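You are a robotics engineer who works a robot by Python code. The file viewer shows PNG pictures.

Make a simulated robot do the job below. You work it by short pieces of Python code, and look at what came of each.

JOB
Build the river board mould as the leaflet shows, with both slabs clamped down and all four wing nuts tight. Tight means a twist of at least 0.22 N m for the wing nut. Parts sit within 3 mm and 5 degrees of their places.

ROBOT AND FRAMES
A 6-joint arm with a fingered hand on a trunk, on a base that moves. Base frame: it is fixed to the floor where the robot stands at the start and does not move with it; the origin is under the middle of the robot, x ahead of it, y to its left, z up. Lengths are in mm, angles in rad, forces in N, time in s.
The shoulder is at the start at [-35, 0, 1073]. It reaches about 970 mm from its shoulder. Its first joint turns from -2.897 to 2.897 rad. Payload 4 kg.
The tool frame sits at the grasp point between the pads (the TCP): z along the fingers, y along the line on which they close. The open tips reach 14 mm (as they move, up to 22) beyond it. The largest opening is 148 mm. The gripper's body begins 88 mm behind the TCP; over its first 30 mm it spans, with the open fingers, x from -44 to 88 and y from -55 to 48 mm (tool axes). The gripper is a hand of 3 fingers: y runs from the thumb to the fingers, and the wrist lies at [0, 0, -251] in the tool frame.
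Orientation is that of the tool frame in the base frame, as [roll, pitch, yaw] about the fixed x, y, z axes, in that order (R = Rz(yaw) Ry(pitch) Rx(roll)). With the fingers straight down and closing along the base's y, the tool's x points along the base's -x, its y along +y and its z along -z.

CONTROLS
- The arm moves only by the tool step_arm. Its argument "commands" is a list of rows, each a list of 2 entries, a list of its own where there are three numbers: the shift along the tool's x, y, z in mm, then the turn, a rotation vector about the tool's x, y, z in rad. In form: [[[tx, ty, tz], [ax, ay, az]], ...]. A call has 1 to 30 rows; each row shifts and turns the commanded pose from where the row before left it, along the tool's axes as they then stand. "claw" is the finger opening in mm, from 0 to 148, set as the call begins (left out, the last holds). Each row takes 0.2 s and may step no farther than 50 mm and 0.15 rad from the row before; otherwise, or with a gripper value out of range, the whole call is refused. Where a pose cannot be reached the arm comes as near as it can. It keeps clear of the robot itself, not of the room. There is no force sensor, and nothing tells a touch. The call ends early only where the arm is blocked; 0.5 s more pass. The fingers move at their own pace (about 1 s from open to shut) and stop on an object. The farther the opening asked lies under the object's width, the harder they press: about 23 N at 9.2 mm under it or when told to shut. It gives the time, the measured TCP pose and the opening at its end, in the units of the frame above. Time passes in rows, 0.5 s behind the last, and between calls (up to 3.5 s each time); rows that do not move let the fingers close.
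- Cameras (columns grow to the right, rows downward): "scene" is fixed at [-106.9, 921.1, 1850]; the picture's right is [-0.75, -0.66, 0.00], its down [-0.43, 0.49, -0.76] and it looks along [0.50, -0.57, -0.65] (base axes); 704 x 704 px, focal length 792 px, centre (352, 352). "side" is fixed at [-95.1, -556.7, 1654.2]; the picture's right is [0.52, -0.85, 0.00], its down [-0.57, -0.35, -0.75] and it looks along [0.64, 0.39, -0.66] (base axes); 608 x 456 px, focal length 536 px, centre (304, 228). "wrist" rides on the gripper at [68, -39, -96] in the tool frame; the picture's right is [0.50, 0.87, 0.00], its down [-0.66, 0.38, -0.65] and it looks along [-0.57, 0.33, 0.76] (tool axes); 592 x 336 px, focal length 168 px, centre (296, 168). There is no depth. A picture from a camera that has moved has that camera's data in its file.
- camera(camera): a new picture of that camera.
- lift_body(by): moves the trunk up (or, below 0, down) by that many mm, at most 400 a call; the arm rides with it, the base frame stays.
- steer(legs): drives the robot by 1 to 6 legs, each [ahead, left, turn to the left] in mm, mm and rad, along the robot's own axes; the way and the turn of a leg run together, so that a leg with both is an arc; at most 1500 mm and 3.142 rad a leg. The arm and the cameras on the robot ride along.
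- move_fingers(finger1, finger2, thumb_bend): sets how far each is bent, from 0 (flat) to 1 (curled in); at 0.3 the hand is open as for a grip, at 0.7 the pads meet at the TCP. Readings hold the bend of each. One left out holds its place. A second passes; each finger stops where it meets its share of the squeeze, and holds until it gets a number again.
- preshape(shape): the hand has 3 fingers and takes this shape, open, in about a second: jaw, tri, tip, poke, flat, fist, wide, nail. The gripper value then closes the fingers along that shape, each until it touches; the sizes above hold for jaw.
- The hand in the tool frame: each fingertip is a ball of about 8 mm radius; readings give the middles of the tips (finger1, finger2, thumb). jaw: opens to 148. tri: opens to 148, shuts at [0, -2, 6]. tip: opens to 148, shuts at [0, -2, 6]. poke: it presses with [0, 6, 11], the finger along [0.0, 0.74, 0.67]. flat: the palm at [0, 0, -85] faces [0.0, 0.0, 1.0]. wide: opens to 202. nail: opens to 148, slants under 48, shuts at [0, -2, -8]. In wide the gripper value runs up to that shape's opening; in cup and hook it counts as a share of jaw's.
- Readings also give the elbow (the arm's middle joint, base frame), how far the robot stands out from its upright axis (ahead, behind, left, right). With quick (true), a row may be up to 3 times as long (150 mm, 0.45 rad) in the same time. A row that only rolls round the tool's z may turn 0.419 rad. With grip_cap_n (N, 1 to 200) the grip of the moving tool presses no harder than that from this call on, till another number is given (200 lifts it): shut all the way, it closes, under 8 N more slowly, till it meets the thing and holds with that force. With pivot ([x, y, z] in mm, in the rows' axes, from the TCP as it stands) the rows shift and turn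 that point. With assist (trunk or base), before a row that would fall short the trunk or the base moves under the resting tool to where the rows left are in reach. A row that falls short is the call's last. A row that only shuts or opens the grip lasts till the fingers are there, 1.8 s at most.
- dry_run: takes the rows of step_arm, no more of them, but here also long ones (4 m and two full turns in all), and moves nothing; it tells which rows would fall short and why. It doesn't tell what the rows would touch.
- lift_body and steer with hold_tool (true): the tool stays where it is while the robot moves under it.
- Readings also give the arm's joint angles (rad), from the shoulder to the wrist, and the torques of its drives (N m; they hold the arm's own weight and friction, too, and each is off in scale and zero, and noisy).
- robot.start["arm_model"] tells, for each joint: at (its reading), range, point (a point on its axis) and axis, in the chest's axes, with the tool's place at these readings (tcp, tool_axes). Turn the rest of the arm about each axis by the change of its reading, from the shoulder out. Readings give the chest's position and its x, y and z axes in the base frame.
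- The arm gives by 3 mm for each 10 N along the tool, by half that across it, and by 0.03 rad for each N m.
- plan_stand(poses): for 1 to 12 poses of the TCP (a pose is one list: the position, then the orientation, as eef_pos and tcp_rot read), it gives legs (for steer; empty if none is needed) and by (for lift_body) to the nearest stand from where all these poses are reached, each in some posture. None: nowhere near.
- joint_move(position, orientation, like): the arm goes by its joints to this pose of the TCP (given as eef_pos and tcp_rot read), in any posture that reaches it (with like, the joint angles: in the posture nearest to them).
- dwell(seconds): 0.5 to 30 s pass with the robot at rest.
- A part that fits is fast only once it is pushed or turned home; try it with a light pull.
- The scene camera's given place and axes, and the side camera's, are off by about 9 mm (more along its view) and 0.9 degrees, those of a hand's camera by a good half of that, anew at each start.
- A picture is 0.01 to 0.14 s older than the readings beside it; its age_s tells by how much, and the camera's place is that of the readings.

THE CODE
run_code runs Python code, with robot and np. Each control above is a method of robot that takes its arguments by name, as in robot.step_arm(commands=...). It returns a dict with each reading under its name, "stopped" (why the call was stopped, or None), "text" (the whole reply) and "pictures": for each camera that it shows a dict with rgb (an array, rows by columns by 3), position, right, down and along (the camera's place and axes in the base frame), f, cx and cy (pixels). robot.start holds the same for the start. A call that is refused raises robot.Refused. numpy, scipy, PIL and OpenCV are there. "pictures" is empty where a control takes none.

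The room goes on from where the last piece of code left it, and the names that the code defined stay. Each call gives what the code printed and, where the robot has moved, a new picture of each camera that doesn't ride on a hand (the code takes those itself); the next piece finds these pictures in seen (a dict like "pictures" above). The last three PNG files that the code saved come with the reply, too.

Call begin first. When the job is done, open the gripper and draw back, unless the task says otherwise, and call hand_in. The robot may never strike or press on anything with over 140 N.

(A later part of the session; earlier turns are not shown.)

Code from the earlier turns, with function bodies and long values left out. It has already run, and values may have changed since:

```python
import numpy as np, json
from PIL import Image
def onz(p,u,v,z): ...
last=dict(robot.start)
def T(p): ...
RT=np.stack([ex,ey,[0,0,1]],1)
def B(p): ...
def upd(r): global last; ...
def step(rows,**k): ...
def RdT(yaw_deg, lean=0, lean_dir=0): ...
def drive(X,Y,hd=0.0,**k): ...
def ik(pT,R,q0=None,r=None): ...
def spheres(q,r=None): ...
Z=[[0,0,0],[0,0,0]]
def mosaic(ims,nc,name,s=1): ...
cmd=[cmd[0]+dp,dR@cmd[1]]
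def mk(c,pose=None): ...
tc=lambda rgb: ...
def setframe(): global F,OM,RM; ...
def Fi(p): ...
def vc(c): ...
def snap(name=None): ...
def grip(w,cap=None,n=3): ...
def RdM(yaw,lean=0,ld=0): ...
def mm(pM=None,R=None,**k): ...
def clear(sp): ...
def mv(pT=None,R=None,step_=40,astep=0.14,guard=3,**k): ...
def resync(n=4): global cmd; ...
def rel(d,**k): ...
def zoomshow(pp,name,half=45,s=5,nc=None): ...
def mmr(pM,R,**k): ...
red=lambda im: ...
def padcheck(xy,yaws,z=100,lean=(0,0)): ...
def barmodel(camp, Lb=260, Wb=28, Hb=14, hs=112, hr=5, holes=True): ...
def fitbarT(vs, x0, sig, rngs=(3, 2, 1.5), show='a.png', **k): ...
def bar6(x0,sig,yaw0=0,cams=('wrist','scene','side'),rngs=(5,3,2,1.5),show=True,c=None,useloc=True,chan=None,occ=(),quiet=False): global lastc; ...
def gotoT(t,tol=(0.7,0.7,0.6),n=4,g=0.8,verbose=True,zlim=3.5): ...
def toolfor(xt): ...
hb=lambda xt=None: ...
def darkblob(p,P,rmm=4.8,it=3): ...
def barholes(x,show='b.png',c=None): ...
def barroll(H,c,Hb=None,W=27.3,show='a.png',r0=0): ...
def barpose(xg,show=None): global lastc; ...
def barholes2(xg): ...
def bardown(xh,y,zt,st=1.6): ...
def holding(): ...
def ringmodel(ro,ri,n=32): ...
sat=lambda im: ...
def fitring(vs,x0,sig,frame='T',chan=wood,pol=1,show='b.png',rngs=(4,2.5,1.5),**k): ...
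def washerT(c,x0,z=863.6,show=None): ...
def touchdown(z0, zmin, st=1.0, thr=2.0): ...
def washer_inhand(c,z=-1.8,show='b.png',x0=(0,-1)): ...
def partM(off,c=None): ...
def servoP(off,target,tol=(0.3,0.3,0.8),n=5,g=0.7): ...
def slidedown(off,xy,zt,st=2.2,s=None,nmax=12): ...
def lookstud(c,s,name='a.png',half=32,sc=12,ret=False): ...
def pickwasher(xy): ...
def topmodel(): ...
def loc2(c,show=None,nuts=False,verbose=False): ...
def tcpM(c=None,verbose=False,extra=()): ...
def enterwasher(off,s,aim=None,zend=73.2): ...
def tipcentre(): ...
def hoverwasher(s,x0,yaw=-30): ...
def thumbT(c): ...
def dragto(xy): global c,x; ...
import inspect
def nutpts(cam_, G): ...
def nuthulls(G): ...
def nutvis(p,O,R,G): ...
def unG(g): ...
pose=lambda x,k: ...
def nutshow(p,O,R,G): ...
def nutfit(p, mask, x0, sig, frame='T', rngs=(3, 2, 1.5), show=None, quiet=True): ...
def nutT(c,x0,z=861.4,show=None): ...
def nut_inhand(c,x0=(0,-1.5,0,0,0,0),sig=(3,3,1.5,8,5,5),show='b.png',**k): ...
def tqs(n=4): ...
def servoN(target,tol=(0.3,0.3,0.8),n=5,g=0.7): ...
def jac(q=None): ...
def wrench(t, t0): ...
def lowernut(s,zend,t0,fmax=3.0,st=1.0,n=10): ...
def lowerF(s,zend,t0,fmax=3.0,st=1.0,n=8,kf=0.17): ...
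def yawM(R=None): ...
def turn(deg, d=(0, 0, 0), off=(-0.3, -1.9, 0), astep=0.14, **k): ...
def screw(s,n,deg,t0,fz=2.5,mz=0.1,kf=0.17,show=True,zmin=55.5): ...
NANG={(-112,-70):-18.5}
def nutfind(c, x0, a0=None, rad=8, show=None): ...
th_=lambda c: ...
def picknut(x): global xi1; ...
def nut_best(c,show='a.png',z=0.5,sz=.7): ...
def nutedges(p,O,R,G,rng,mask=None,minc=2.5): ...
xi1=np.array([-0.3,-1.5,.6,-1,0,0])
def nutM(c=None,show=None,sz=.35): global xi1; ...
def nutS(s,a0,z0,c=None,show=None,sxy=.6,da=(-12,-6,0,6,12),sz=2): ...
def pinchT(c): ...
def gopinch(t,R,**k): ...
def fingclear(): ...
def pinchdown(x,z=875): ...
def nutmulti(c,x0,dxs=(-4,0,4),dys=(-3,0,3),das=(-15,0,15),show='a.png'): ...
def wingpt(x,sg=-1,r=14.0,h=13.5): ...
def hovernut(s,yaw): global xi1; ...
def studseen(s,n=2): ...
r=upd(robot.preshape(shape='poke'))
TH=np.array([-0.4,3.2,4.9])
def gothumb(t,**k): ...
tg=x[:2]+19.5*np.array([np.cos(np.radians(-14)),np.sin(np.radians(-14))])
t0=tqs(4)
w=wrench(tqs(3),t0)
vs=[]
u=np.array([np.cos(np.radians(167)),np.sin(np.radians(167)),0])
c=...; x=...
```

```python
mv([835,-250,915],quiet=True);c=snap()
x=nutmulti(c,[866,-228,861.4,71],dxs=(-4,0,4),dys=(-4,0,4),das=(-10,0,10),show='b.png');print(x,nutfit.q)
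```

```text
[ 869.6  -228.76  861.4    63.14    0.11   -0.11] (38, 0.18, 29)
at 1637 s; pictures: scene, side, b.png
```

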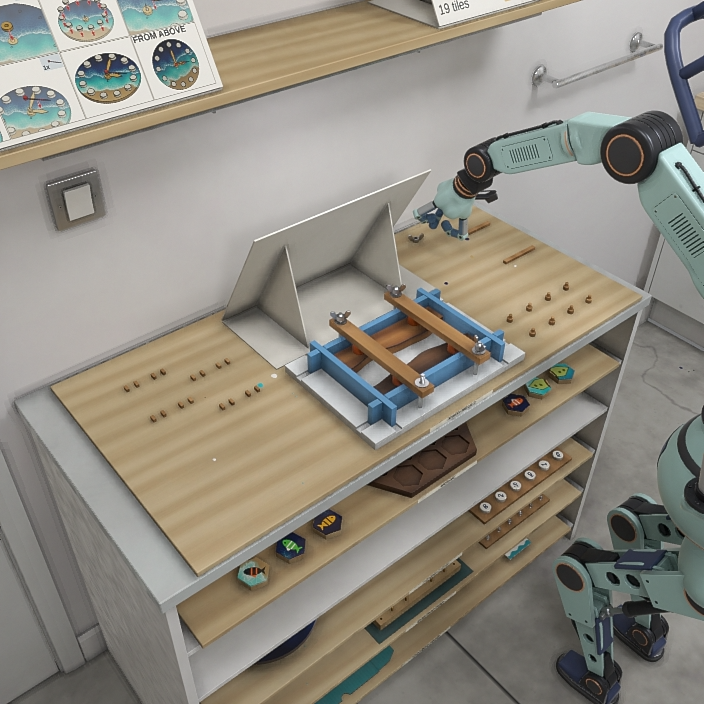

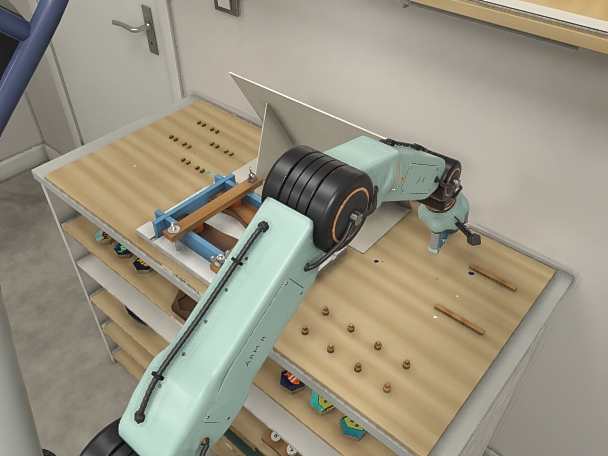

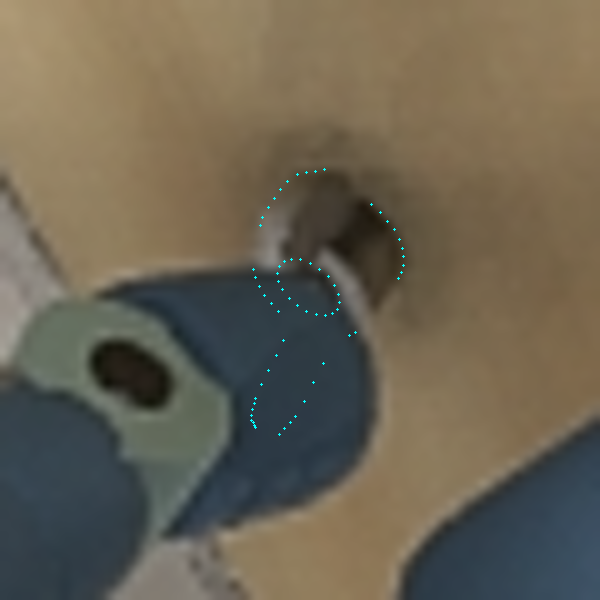

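```python
TH=np.array([0,0.5,5.3])
def viewnut(x,z=908):
    p=mk(dict(rgb=None),(B([x[0],x[1],z]),cmd[1]));g=T(onz(p,305,118,868));d=x[:2]-g[:2]
    mv([x[0]+d[0],x[1]+d[1],z],guard=-6,quiet=True,step_=15);c=snap();p=vc(c)
    uv=darkblob(p,B([x[0],x[1],866]),rmm=12,it=4);h=T(onz(p,uv[0],uv[1],867))
    return nutmulti(c,[h[0],h[1],861.4,x[3]],dxs=(-3,0,3),dys=(-3,0,3),das=(-12,0,12),show=None)
def pull(x,ang,L_):
    u=np.array([np.cos(np.radians(ang)),np.sin(np.radians(ang))]);tg=x[:2]-19.5*u
    gothumb([tg[0],tg[1],897],step_=15);gothumb([tg[0],tg[1],880],step_=5);c=snap();e=np.r_[tg,873.3]-thumbT(c)
    t0=tqs(2);mv(T(cmd[0])+e,guard=-6,quiet=True,step_=3);w=wrench(tqs(2),t0)
    if w[2]>4: raise RuntimeError(f'contact {w}')
    mv(T(cmd[0])+np.r_[u*(L_+5),0],guard=-6,quiet=True,step_=2.5);c=snap();tb=thumbT(c);print('  thumb',tb,wrench(tqs(2),t0))
    mv(T(cmd[0])+np.r_[-u*4,0],guard=-6,quiet=True,step_=2.5);mv(T(cmd[0])+[0,0,26],guard=-6,quiet=True,step_=6)
    return np.r_[tb[:2]+13*u,861.4,x[3],0,0]
vs=[];x=viewnut(x);print(x,nutfit.q);vs.append(nutfit.view)
for k in range(2):
    if nutfit.q[2]<38: break
    x=viewnut(pull(x,178,28));print(x,nutfit.q);vs.append(nutfit.view)
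zoomshow(vs,'a.png',half=30,s=6,nc=3)
```

```text
[ 868.67 -228.42  861.4    64.63    0.06   -0.15] (75, 0.08, 73)
  thumb [ 856.29 -227.88  874.28] [-0.58 -0.48  2.05 -0.06]
[ 843.02 -228.86  861.4    68.29   -0.18   -0.04] (76, 0.06, 69)
  thumb [ 830.4  -229.27  875.25] [-1.53 -0.37  2.77 -0.06]
[ 818.1  -228.15  861.4    64.67   -0.08   -0.11] (73, 0.09, 72)
at 1659 s; pictures: scene, side, a.png
```

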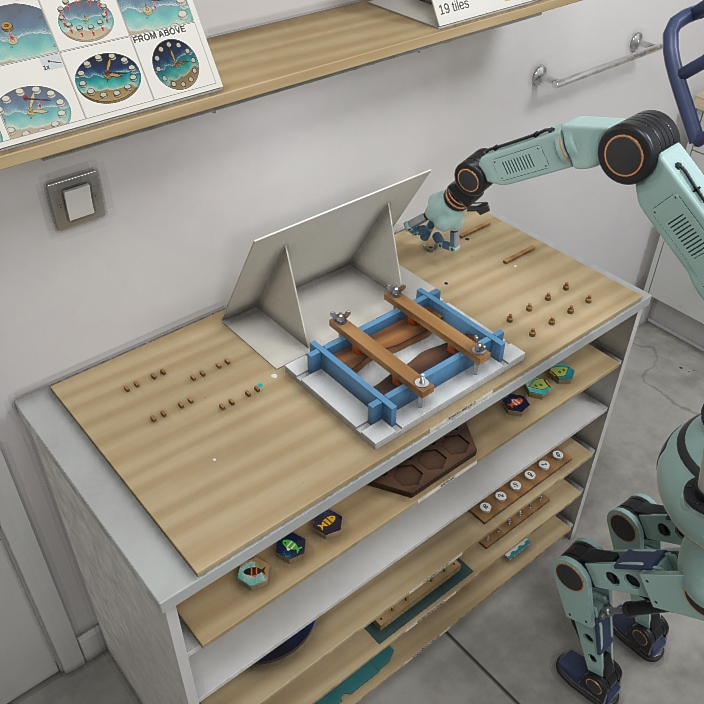

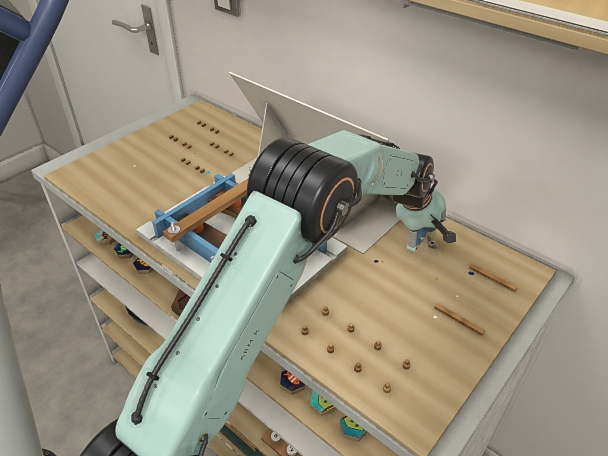

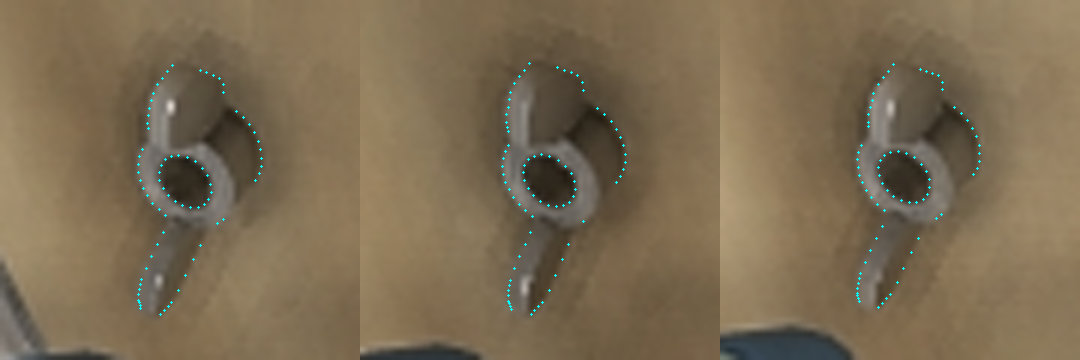

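```python
vs=[]
for k in range(2):
    x=viewnut(pull(x,178,35));print(x,nutfit.q);vs.append(nutfit.view)
    if nutfit.q[2]<38: break
zoomshow(vs,'a.png',half=30,s=6,nc=2)
```

```text
thumb [ 797.28 -226.21  872.67] [-1.35  0.03  2.58 -0.02]
[ 784.48 -228.78  861.4    75.67    0.16   -0.12] (75, 0.07, 75)
  thumb [ 763.5  -228.77  873.07] [-1.26 -0.06  2.91  0.03]
[ 749.54 -230.08  861.4    70.31   -0.13   -0.11] (71, 0.07, 70)
at 1681 s; pictures: scene, side, a.png
```

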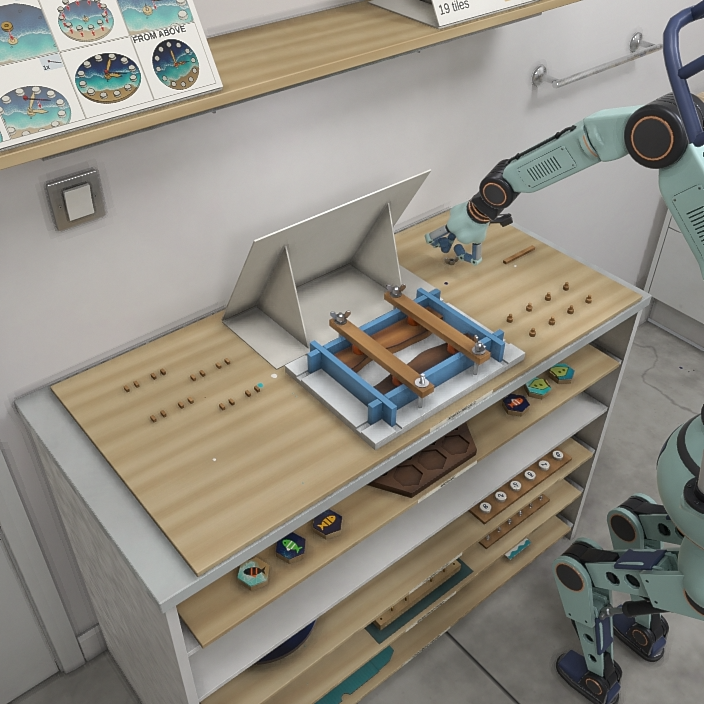

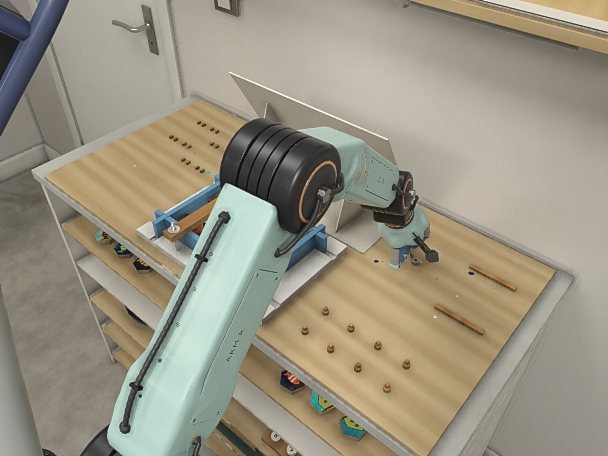

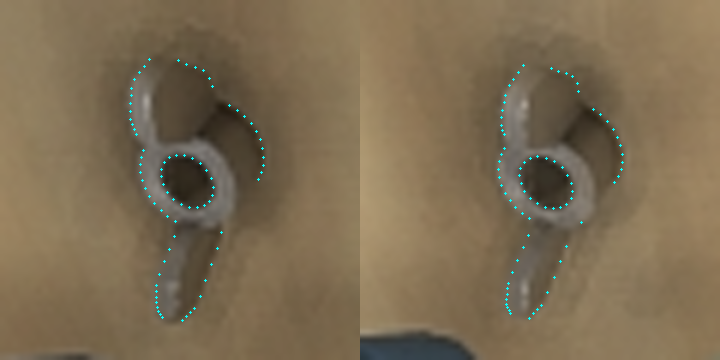

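```python
src=inspect.getsource(picknut).replace('(x[3]+130)%180-130','(x[3]+105)%180-105');exec(src)
mv([740,-235,930],RdT(60),quiet=True)
picknut(x)
```

```text
grip 38.4 [[24.2, 14.1, -7.7], [-24.2, 14.1, -7.8], [0.3, -27.7, -8.2]] 
[ 749.47 -229.81  861.4    70.44   -0.23    0.06] (71, 0.19, 50)
  offset [-2.69  2.77 -1.43]
  offset [-0.67  1.77 -2.  ]
  offset [-0.22 -0.93  0.26]
  cmd 866.4 at [ 747.16 -231.02  864.89] dtq 0.0 [-7.7, -7.8, -8.2]
  cmd 865.4 at [ 747.68 -231.02  863.81] dtq 0.1 [-7.7, -7.8, -8.2]
  cmd 864.4 at [ 748.32 -230.04  863.04] dtq 0.2 [-7.7, -7.8, -8.2]
  cmd 863.4 at [ 748.61 -229.4   862.27] dtq 0.5 [-7.7, -7.8, -8.2]
  cmd 862.4 at [ 748.62 -229.41  862.16] dtq 1.6 [-7.7, -7.8, -8.2]
nut [-1.49 -0.46  1.36 -0.62  1.28 -0.08] sd [0.46 0.19 0.48 0.26 0.4  0.55] (70, 0.12, 57)
nut [-1.44 -1.14  1.43  1.53  0.23 -0.17] sd [0.27 0.14 0.28 0.22 0.46 0.53] (51, 0.14, 38)
12.5 [[11.1, 6.0, -9.0], [-10.7, 7.1, -8.4], [0.3, -14.9, -9.2]]
nut [-1.37 -1.03  0.99  1.01 -0.59 -0.22] sd [0.56 0.23 0.6  0.25 0.6  0.72] (51, 0.15, 43)
at 1696 s; pictures: scene, side, a.png
```

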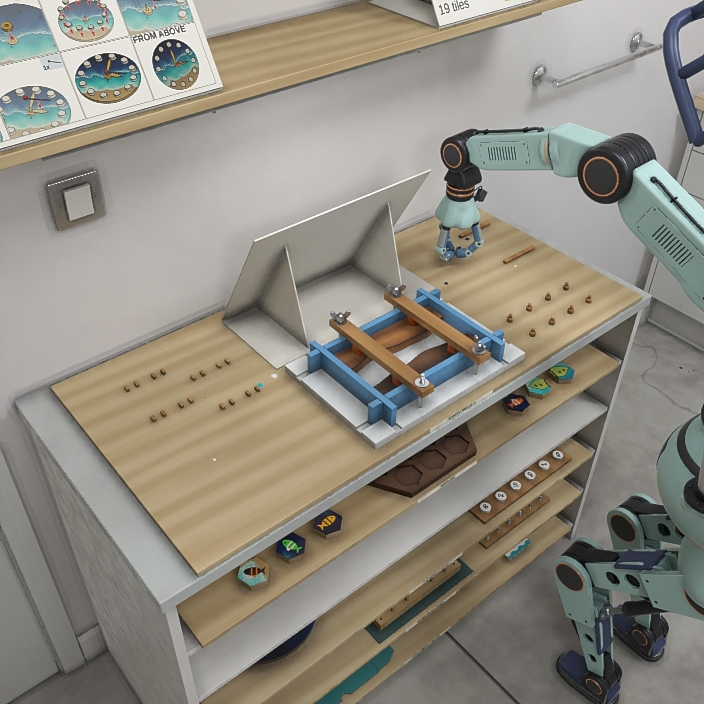

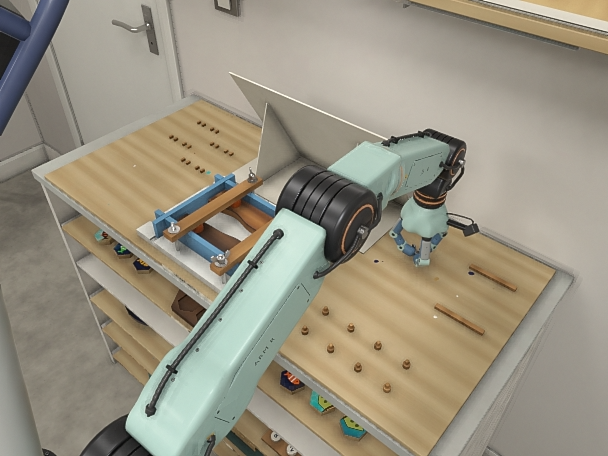

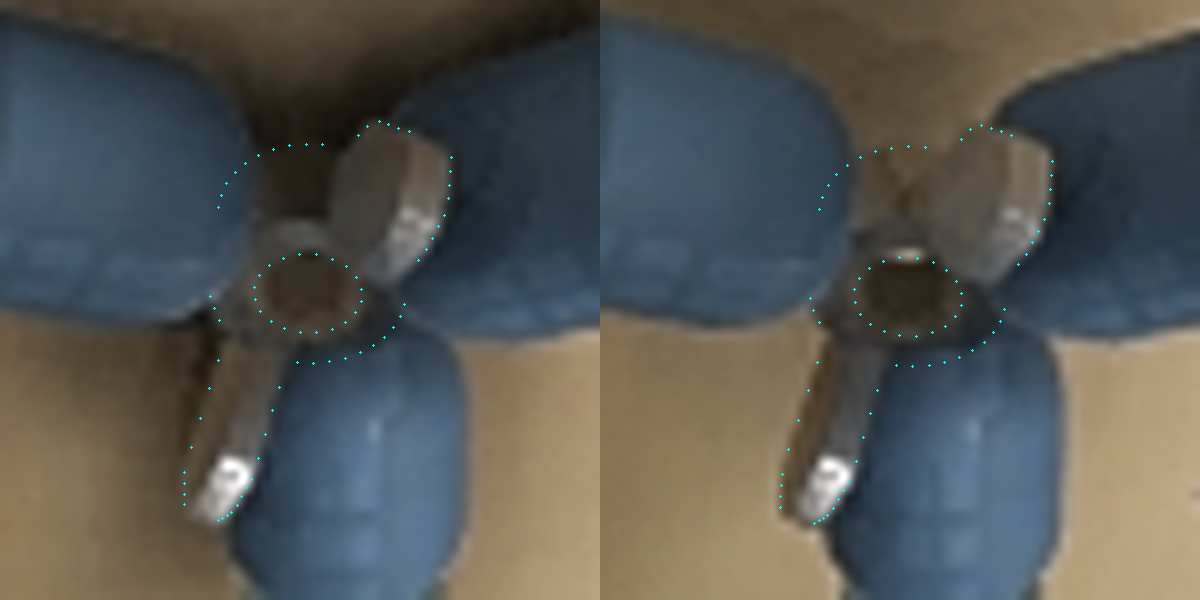

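```python
mv([700,-240,940],RdT(50),step_=20,quiet=True); mv([520,-255,1020],RdT(30),step_=30,quiet=True)
drive(110,90); resync()
s=(-112,70);hovernut(s,45)
aim=studseen(s)
```

```text
base [114.513, 91.855, 0.015] None
t 1703.5 T [ 516.6   99.7 1017.3] z-axis [0.001, 0.001, -1.0] yaw 29.8 w 12.2 q [-0.009, 0.052, 0.0, 1.85, -0.002, 1.059, -2.068] stopped None
resync [ 0.63 -0.82 -0.93 -0.4  -0.92 -1.64] [0.64 0.75 0.88 2.22 2.18 2.14]
[-112.46   68.32   93.05] 13.0 [[11.0, 5.9, -9.6], [-11.1, 5.8, -7.8], [0.3, -15.6, -9.7]]
nut [-1.29 -1.62  0.61 -1.05  1.69  0.46] sd [0.37 0.16 0.39 0.26 0.51 0.58] (52, 0.11, 47)
stud seen [array([-112.73,   72.96]), array([-112.86,   72.76])]
at 1710 s; pictures: scene, side, b.png, a.png
```

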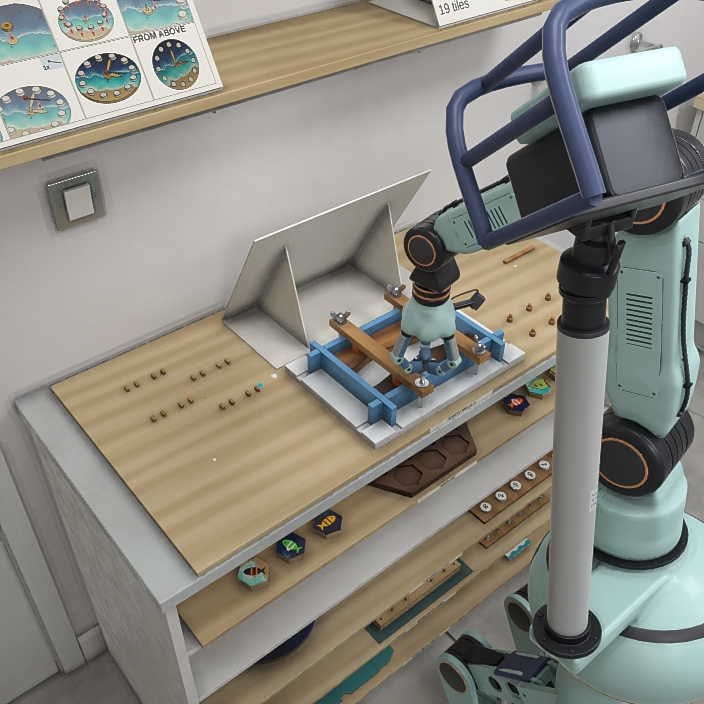

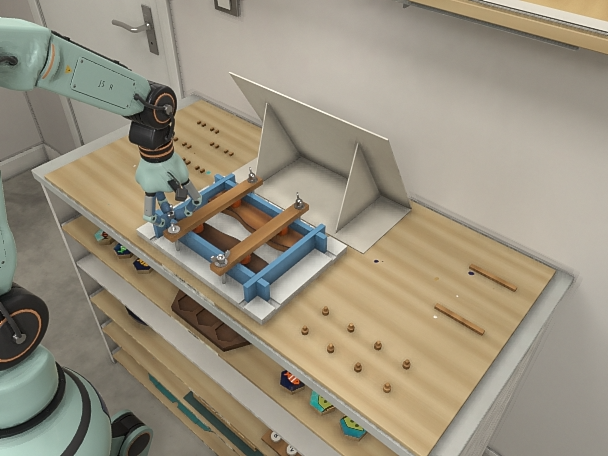

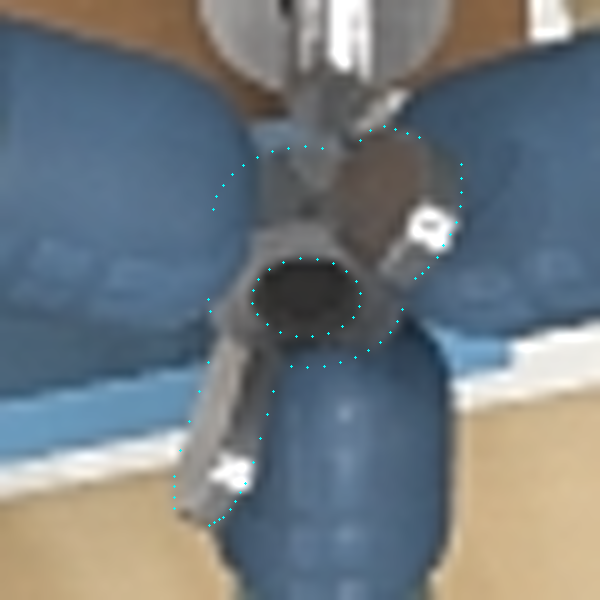

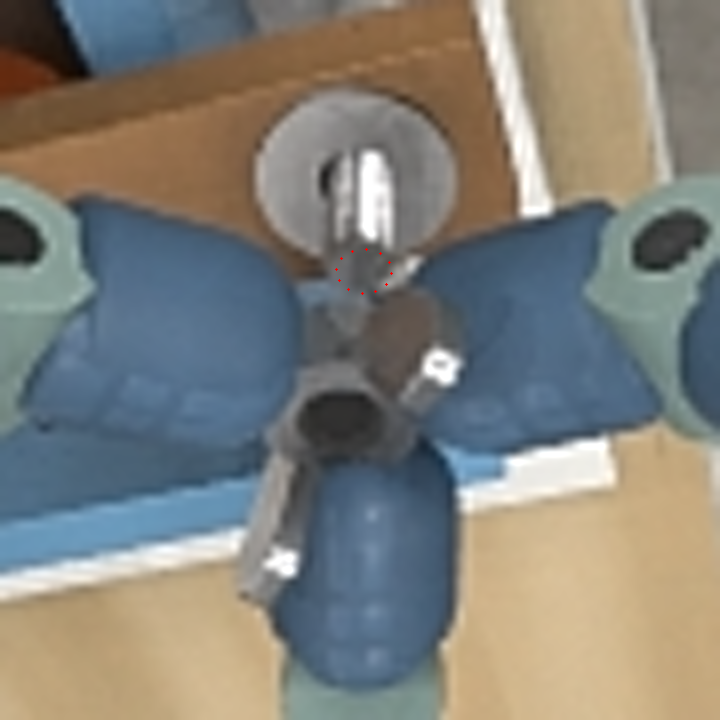

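```python
aim=np.array([-112,70.2])
p,c=servoN([aim[0],aim[1],78.5]);t0=tqs(6)
p,c,w=lowernut(aim,73.5,t0,n=7)
if w[2]<3: p,c,w=lowerF(s,58,t0,fmax=3.0,n=12,st=1.3)
```

```text
nut [-110.51   68.01   92.51] inhand [-1.15 -1.61  0.53 -0.87  1.56 -0.06]
  nut [-111.98   72.9    77.48] inhand [-0.73 -1.73  0.32 -0.54  1.67 -0.68]
  nut [-111.57   69.5    78.64] inhand [-0.65 -2.19  0.21  0.53 -0.29  1.74]
  nut [-111.56   69.67   78.64] inhand [-0.61 -2.12  0.2   0.53 -0.65  1.48]
  nut [-112.29   69.94   79.25] inhand [-0.73 -2.07  0.27  0.47 -0.74  1.7 ]
  nut [-111.86   70.2    77.82] cmdz 77.7 F [-0.03  0.32  0.08 -0.  ] inhand [-0.82 -2.01  0.47  0.98  1.11  0.03] 12.9
  nut [-111.36   70.93   76.7 ] cmdz 76.7 F [ 0.05  0.13 -0.38 -0.  ] inhand [-0.76 -1.92  0.55  1.11  0.96 -0.51] 12.9
  nut [-111.74   70.37   75.52] cmdz 75.7 F [ 0.07  0.02 -0.07  0.01] inhand [-0.98 -2.02  0.62  0.95  1.37  0.06] 12.9
  nut [-111.79   70.36   75.65] cmdz 74.7 F [ 0.03  0.29 -1.03 -0.01] inhand [-0.93 -2.    0.51 -1.84 -1.28 -0.04] 12.9
  nut [-111.46   70.3    74.61] cmdz 73.7 F [0.43 2.   0.53 0.01] inhand [-1.37 -1.6   0.43 -0.18 -0.96  0.93] 12.9
  nut [-111.34   70.32   74.27] cmdz 72.7 F [ 0.5   1.41  2.69 -0.03] inhand [-1.36 -1.77  0.23  0.35 -0.66  2.12] 12.9
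  nut [-111.49   70.88   73.47] cmdz 71.7 F [1.9  1.7  4.56 0.03] inhand [-2.04 -1.76  0.14  0.73  0.19  5.06] 13.3
at 1725 s; pictures: scene, side, a.png
```

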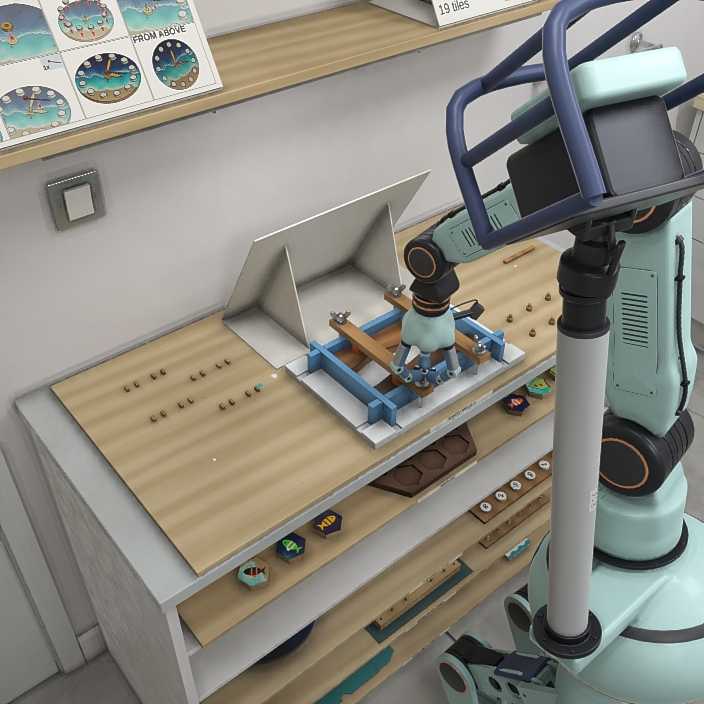

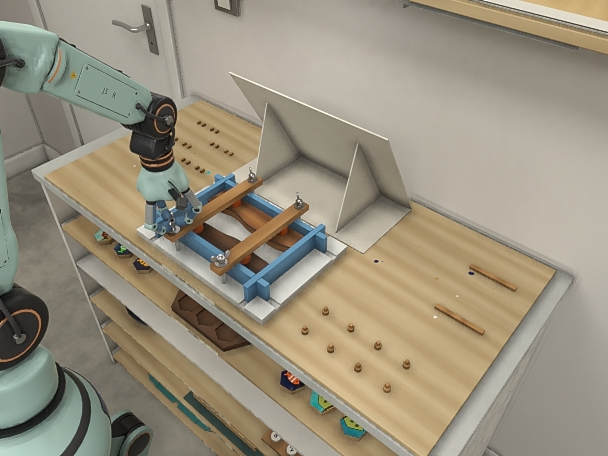

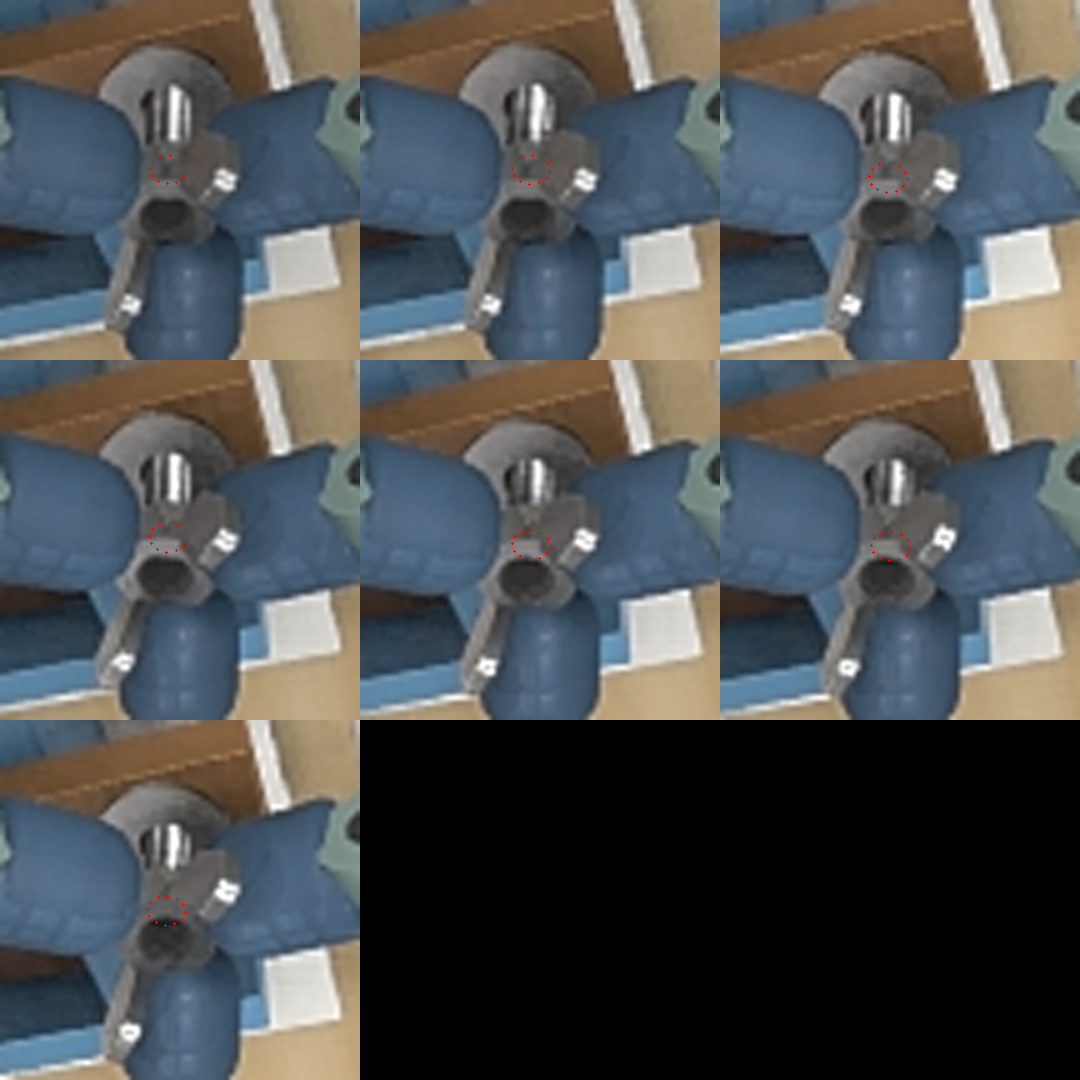

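```python
rel([0.8,0.7,0.8],step_=2);print(wrench(tqs(3),t0))
p,c,w=lowerF(s,58,t0,fmax=3.2,n=14,st=1.1,kf=0.22)
```

```text
[-0.02  0.    0.25  0.01]
  nut [-111.23   71.19   71.93] cmd [-114.09   70.46   71.4 ] F [-0.01  0.21 -0.33  0.  ] inhand [-1.35 -1.85  0.43 -0.52  1.25  2.61] 12.2
  nut [-111.44   70.94   70.69] cmd [-114.1    70.51   70.3 ] F [-0.03  0.11  0.6   0.  ] inhand [-1.13 -1.92  0.17 -0.75  0.9   2.75] 12.2
  nut [-111.38   71.22   69.72] cmd [-114.1    70.53   69.2 ] F [ 0.11  0.03  0.39 -0.02] inhand [-1.33 -1.79  0.18 -0.56 -0.38  1.83] 13.1
  nut [-111.48   70.92   68.83] cmd [-114.08   70.54   68.1 ] F [1.44 2.44 1.74 0.03] inhand [-1.72 -1.81  0.14 -0.18 -0.07  2.54] 13.0
  nut [-111.52   70.97   68.95] cmd [-113.76   71.07   68.1 ] F [1.07 1.35 0.28 0.01] inhand [-1.45 -1.78  0.02 -1.06 -0.11  3.24] 13.0
  nut [-111.6    71.37   66.69] cmd [-113.53   71.37   67.  ] F [ 0.18 -0.25  0.87 -0.03] inhand [-0.96 -1.96  0.35 -1.09  0.43  1.95] 13.0
  nut [-111.74   71.47   65.65] cmd [-113.49   71.32   65.9 ] F [ 0.22  0.25  1.22 -0.01] inhand [-0.98 -1.75  0.28 -1.12 -0.3   1.85] 13.0
  nut [-111.82   71.4    64.68] cmd [-113.44   71.37   64.8 ] F [0.24 0.05 0.6  0.02] inhand [-0.85 -1.77  0.29 -1.07 -0.29  1.45] 13.0
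  nut [-111.54   71.67   63.63] cmd [-113.39   71.38   63.7 ] F [-0.04  0.25  0.18 -0.01] inhand [-1.22 -1.74  0.24 -1.23 -0.25  2.31] 13.0
  nut [-111.46   71.03   62.58] cmd [-113.4    71.44   62.6 ] F [ 0.59 -0.25  0.54 -0.03] inhand [-0.98 -2.04  0.33 -1.23  0.69  1.9 ] 13.0
  nut [-111.18   70.73   61.17] cmd [-113.27   71.38   61.5 ] F [ 1.65  0.09 -0.15  0.01] inhand [-0.78 -2.15  0.6  -1.22  1.07  0.86] 12.7
  nut [-110.85   71.12   60.85] cmd [-112.9   71.4   60.4] F [-0.53 -1.71  2.62 -0.02] inhand [-0.54 -2.17  0.29 -1.23  1.42  1.05] 13.0
  nut [-110.83   71.39   60.4 ] cmd [-113.02   71.03   59.3 ] F [-0.26 -0.23  3.84 -0.03] inhand [-1.06 -1.99  0.34 -1.31  1.38  1.29] 13.1
at 1748 s; pictures: scene, side, a.png
```

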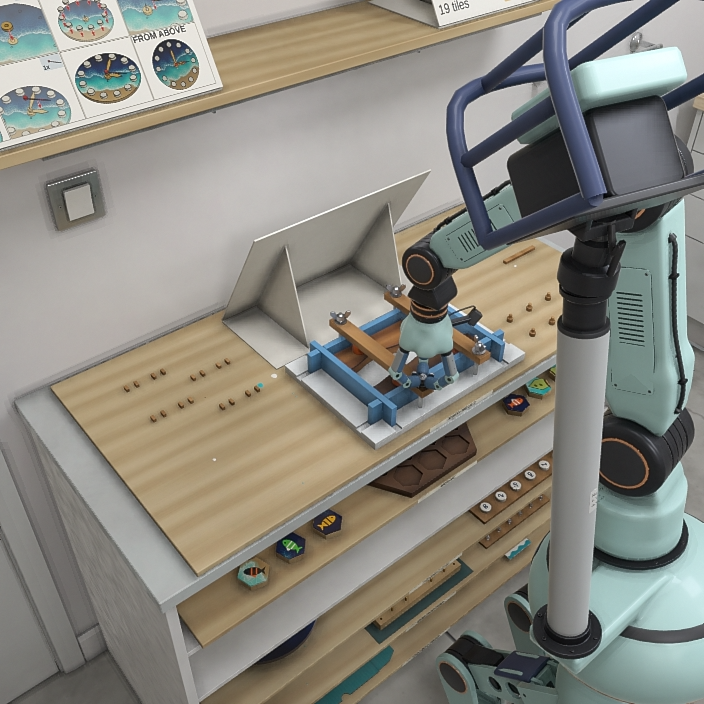

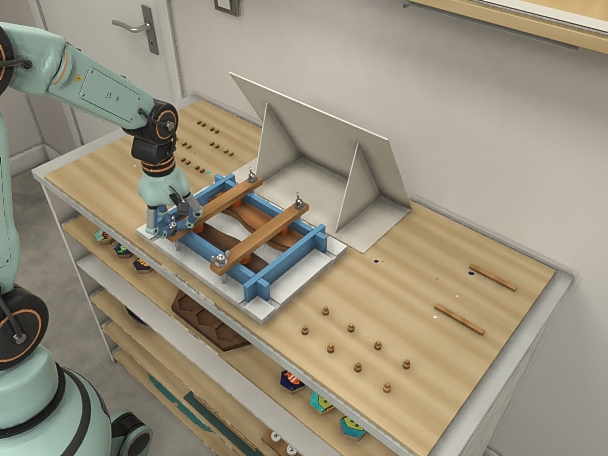

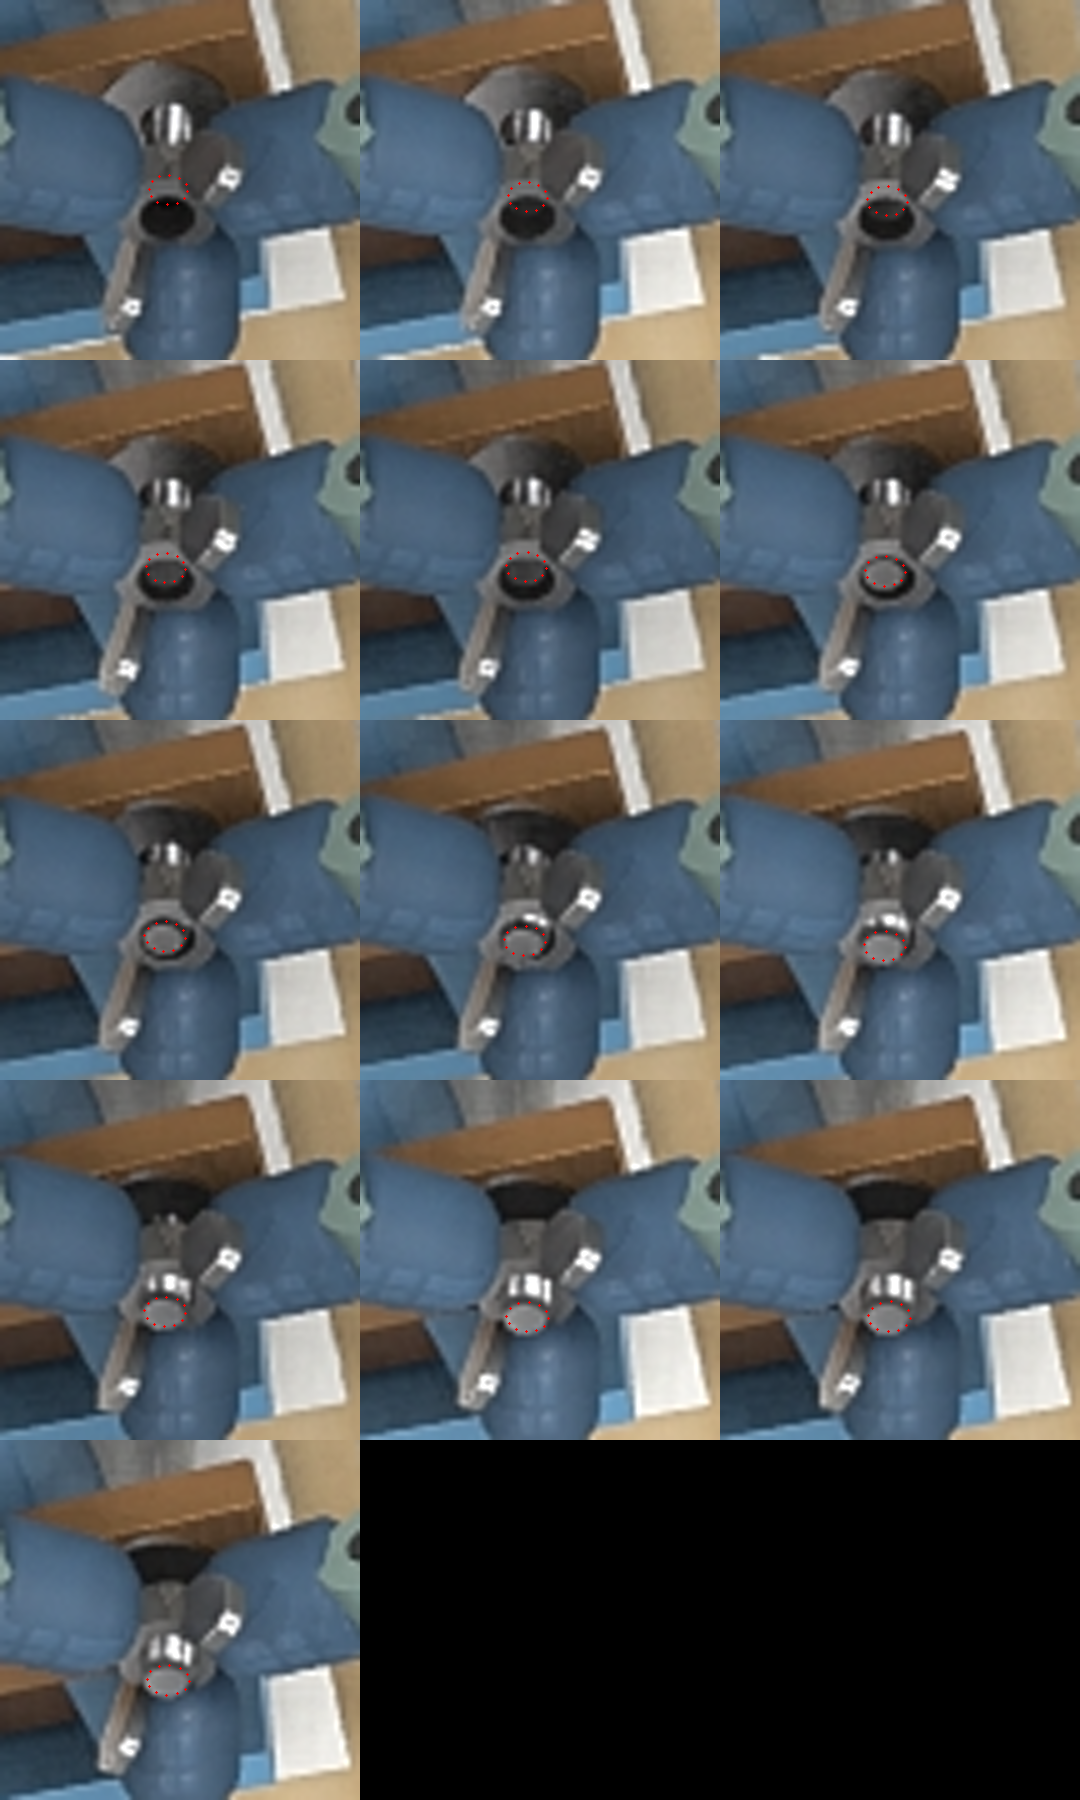

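```python
p,c,w=screw(s,9,30,t0,mz=0.12)
print(last['joint angles'])
for k in range(4):
    rel([0,0,0.9],step_=2);w=wrench(tqs(3),t0);p,c=nutM();print(p,Fi(cmd[0]),w,xi1)
    if w[2]<-2.0: break
yw=yawM();grip(46,200);rel([0,0,4],step_=4)
x,c=nutS(s,yw+10,60.5,show='b.png',da=(-3,0,3));print(yw,x,nutfit.q);NANG[s]=x[3]
rel([0,0,30],step_=10)
```

```text
yaw 15 nut [-110.54   69.67   60.83] cmd [-112.26   71.61   59.44] F [0.51 0.01 4.45 0.06] inhand [ 0.54  0.07 -0.85 -0.43] 12.7
  yaw -15 nut [-110.62   68.28   60.57] cmd [-111.19   71.76   59.74] F [ 0.19  1.03  1.8  -0.01] inhand [ 0.6  -2.37  1.15  0.88] 13.1
  yaw -45 nut [-111.58   68.63   59.82] cmd [-110.23   71.58   59.63] F [1.29 0.13 3.52 0.04] inhand [ 0.53 -0.38 -0.56 -0.18] 12.7
  yaw -75 nut [-112.02   68.42   60.44] cmd [-109.39   70.83   59.78] F [ 0.83 -0.55  1.02  0.03] inhand [ 0.45  0.73 -1.42  0.99] 13.0
  yaw -105 nut [-112.67   69.27   59.96] cmd [-109.09   69.75   59.56] F [ 0.93 -0.53  1.93 -0.  ] inhand [ 0.68  1.87 -1.33 -0.46] 12.8
  yaw -135 nut [-113.57   69.49   60.05] cmd [-109.29   68.73   59.48] F [ 0.18 -1.55  2.65  0.02] inhand [0.42 3.2  0.39 1.24] 12.9
  yaw -165 nut [-113.25   70.95   59.77] cmd [-110.03   67.85   59.5 ] F [-0.36 -0.71  2.19  0.06] inhand [0.39 4.03 1.33 0.85] 12.7
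  yaw 165 nut [-112.22   71.03   59.94] cmd [-111.08   67.57   59.45] F [-1.61 -2.09 -0.32 -0.  ] inhand [ 0.48  3.85  0.34 -0.08] 12.2
  yaw 135 nut [-112.31   71.37   59.75] cmd [-112.28   67.57   59.03] F [-0.6  -0.38  2.13  0.04] inhand [ 0.51  5.87 -1.24  1.6 ] 12.6
[-0.173, -0.01, 0.0, 2.208, -0.045, 0.766, 2.559]
[-111.98   71.17   59.81] [-112.28   67.57   59.93] [-0.11 -0.38  0.51  0.05] [-2.6  -2.49  0.59  5.83 -1.4   1.13]
[-111.44   70.08   60.74] [-112.28   67.57   60.83] [-0.01  0.22 -2.04  0.02] [-1.55 -2.29  0.55 10.57  1.07  0.22]
grip 48.0 [[26.5, 16.0, -8.1], [-26.6, 16.6, -8.2], [-0.3, -30.5, -8.2]] 
135.00000000000006 [-111.92   70.03   60.53  148.38    0.15   -0.05] (50, 0.26, 37)
at 1774 s; pictures: scene, side, a.png, b.png
```

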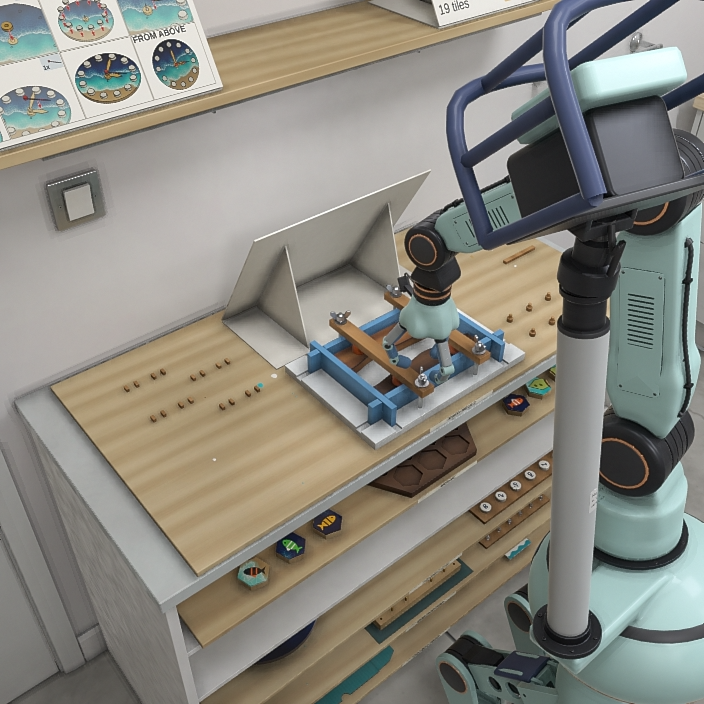

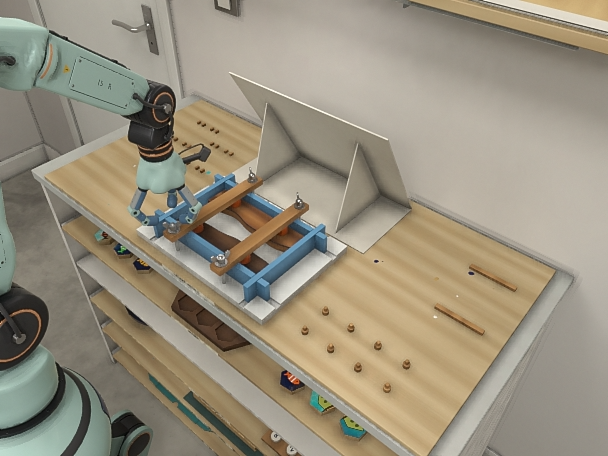

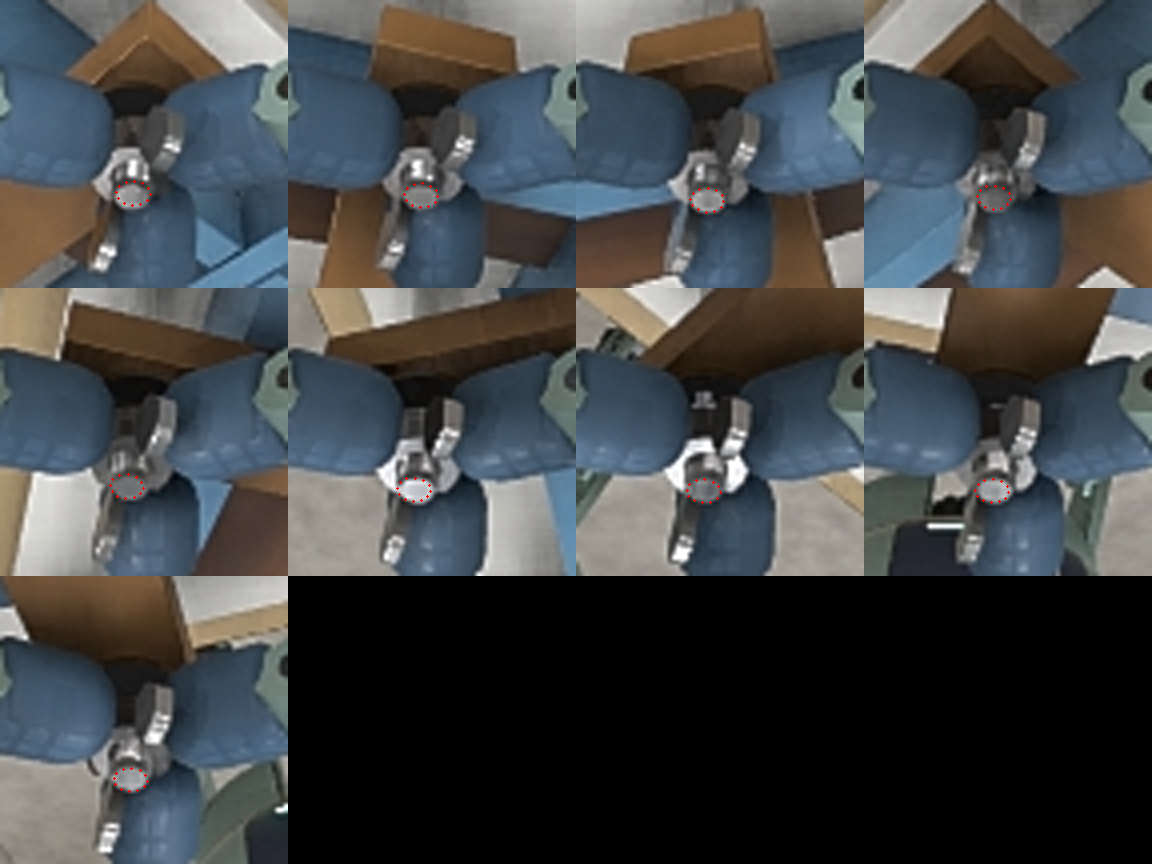

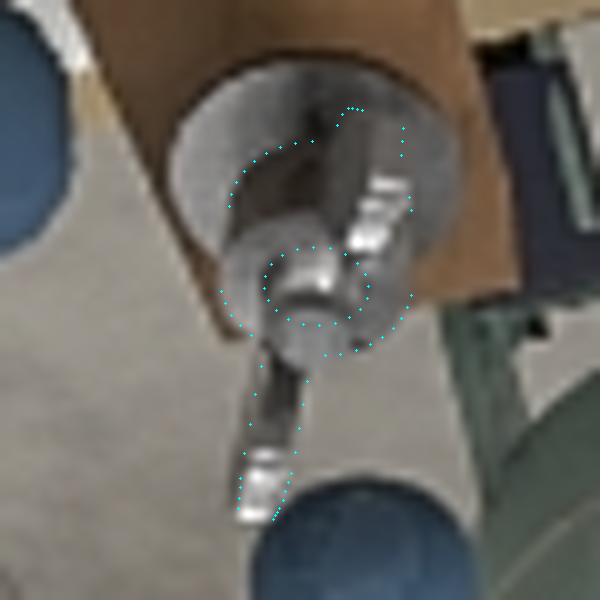

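```python
OFF=np.array([-0.5,-1.7,0.]);NH={k:60.3 for k in NANG};TURNED={k:0 for k in NANG}
def yrange(s): return (-232,70) if s[0]<0 else (-140,68)
def startyaw(s,need=180):
    lo,hi=yrange(s);a=NANG[s];return a+180*np.floor((hi-a)/180)
def grabnut(s,yaw,z,cap=6,w=0):
    R=RdM(yaw);tgt=np.array([s[0],s[1],z])-(RM.T@R)@OFF;p0=Fi(cmd[0])
    if np.hypot(*(p0[:2]-s))>10:
        mm([p0[0],p0[1],max(p0[2],105)],quiet=True,step_=15);mmr([tgt[0],tgt[1],105],R,quiet=True,step_=25)
    mmr([tgt[0],tgt[1],z+24],R,quiet=True,step_=15,astep=.15)
    p,c=tcpM();e=tgt+[0,0,24]-p;rel(np.clip(e,-3,3)*.7+[0,0,-20],step_=8)
    for i in range(4):
        p,c=tcpM();e=tgt-p
        if np.abs(e).max()<0.7: break
        rel(e*np.where(np.abs(e)>2,1,.7),step_=4)
    view=lookstud(c,s,ret=True,half=36,sc=4);t0=tqs(5)
    step([Z],claw=w,grip_cap_n=cap);step([Z]*2);return t0,p,view
def stroke(s,t0,deg,st=30,mz=0.08,kf=0.17,nq=3,verbose=False,ims=None):
    w=wrench(tqs(nq),t0);log=[];done=0
    while done<deg-0.5:
        d=min(st,deg-done);e=np.clip(w[:2]*kf,-.8,.8);dz=np.clip((w[2]-0.5)*0.15,-.5,.5)-d/360*1.25
        turn(d,[e[0],e[1],dz],off=OFF);done+=d;w=wrench(tqs(nq),t0)
        if w[3]>mz: w=(w+wrench(tqs(5),t0)*2)/3
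        log.append(round(float(w[3]),2))
        if verbose: print('   yaw',round(yawM()),'F',w,last['fingertips'])
        if w[3]>mz or np.linalg.norm(w[:3])>12: break
    p,c=tcpM()
    if ims is not None: ims.append(lookstud(c,s,ret=True,half=36,sc=4))
    print('  turned',done,'Mz',log,'F',w[:3],'tcp',p,last['width']);return done,w
def release(s,lag=10,ims=None):
    yw=yawM();step([Z]*3,claw=46,grip_cap_n=200);rel([0,0,4],step_=4)
    x,c=nutS(s,yw+lag,NH[s],da=(-4,0,4));print('  released: lag',round(x[3]-yw,1),'nut',x[:4],nutfit.q)
    if ims is not None:
        zoomshow([nutfit.view],'w.png',half=36,s=4);ims.append(np.array(Image.open('w.png')))
    NANG[s]=x[3] if abs(x[3]-yw-lag)<9 else yw+lag;rel([0,0,20],step_=10);return x
def rundown(s,n,ims):
    for k in range(n):
        y0=startyaw(s);t0,p,v=grabnut(s,y0,NH[s]+0.7);ims.append(v);print(s,'start',round(y0),p,last['width'])
        lo,hi=yrange(s);done,w=stroke(s,t0,min(190 if y0>hi-100 or s[0]>0 else 190,y0-lo),st=32,ims=ims)
        TURNED[s]+=done-10;NH[s]-=(done-10)/360*1.25;x=release(s,ims=ims)
        if w[3]>0.08 or np.linalg.norm(w[:3])>12: return True
    return False
ims=[];print(rundown((-112,70),2,ims));mosaic(ims,3,'a.png')
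```

```text
(-112, 70) start -32 [-111.84   72.12   61.07] 12.3
  turned 190 Mz [0.03, 0.05, -0.01, 0.01, 0.03, 0.05] F [-3.48 -2.66 -0.9 ] tcp [-111.55   67.11   59.88] 11.7
  released: lag 15.3 nut [-111.7    69.98   60.48  153.69] (47, 0.11, 42)
(-112, 70) start -26 [-111.85   71.96   60.84] 12.5
  turned 190 Mz [0.03, 0.03, 0.03, 0.01, 0.07, 0.06] F [-3.23 -4.38  3.23] tcp [-110.95   66.65   59.76] 11.9
  released: lag 12.9 nut [-111.03   69.26   60.01  156.57] (46, 0.22, 30)
False
at 1832 s; pictures: scene, side, w.png, a.png
```

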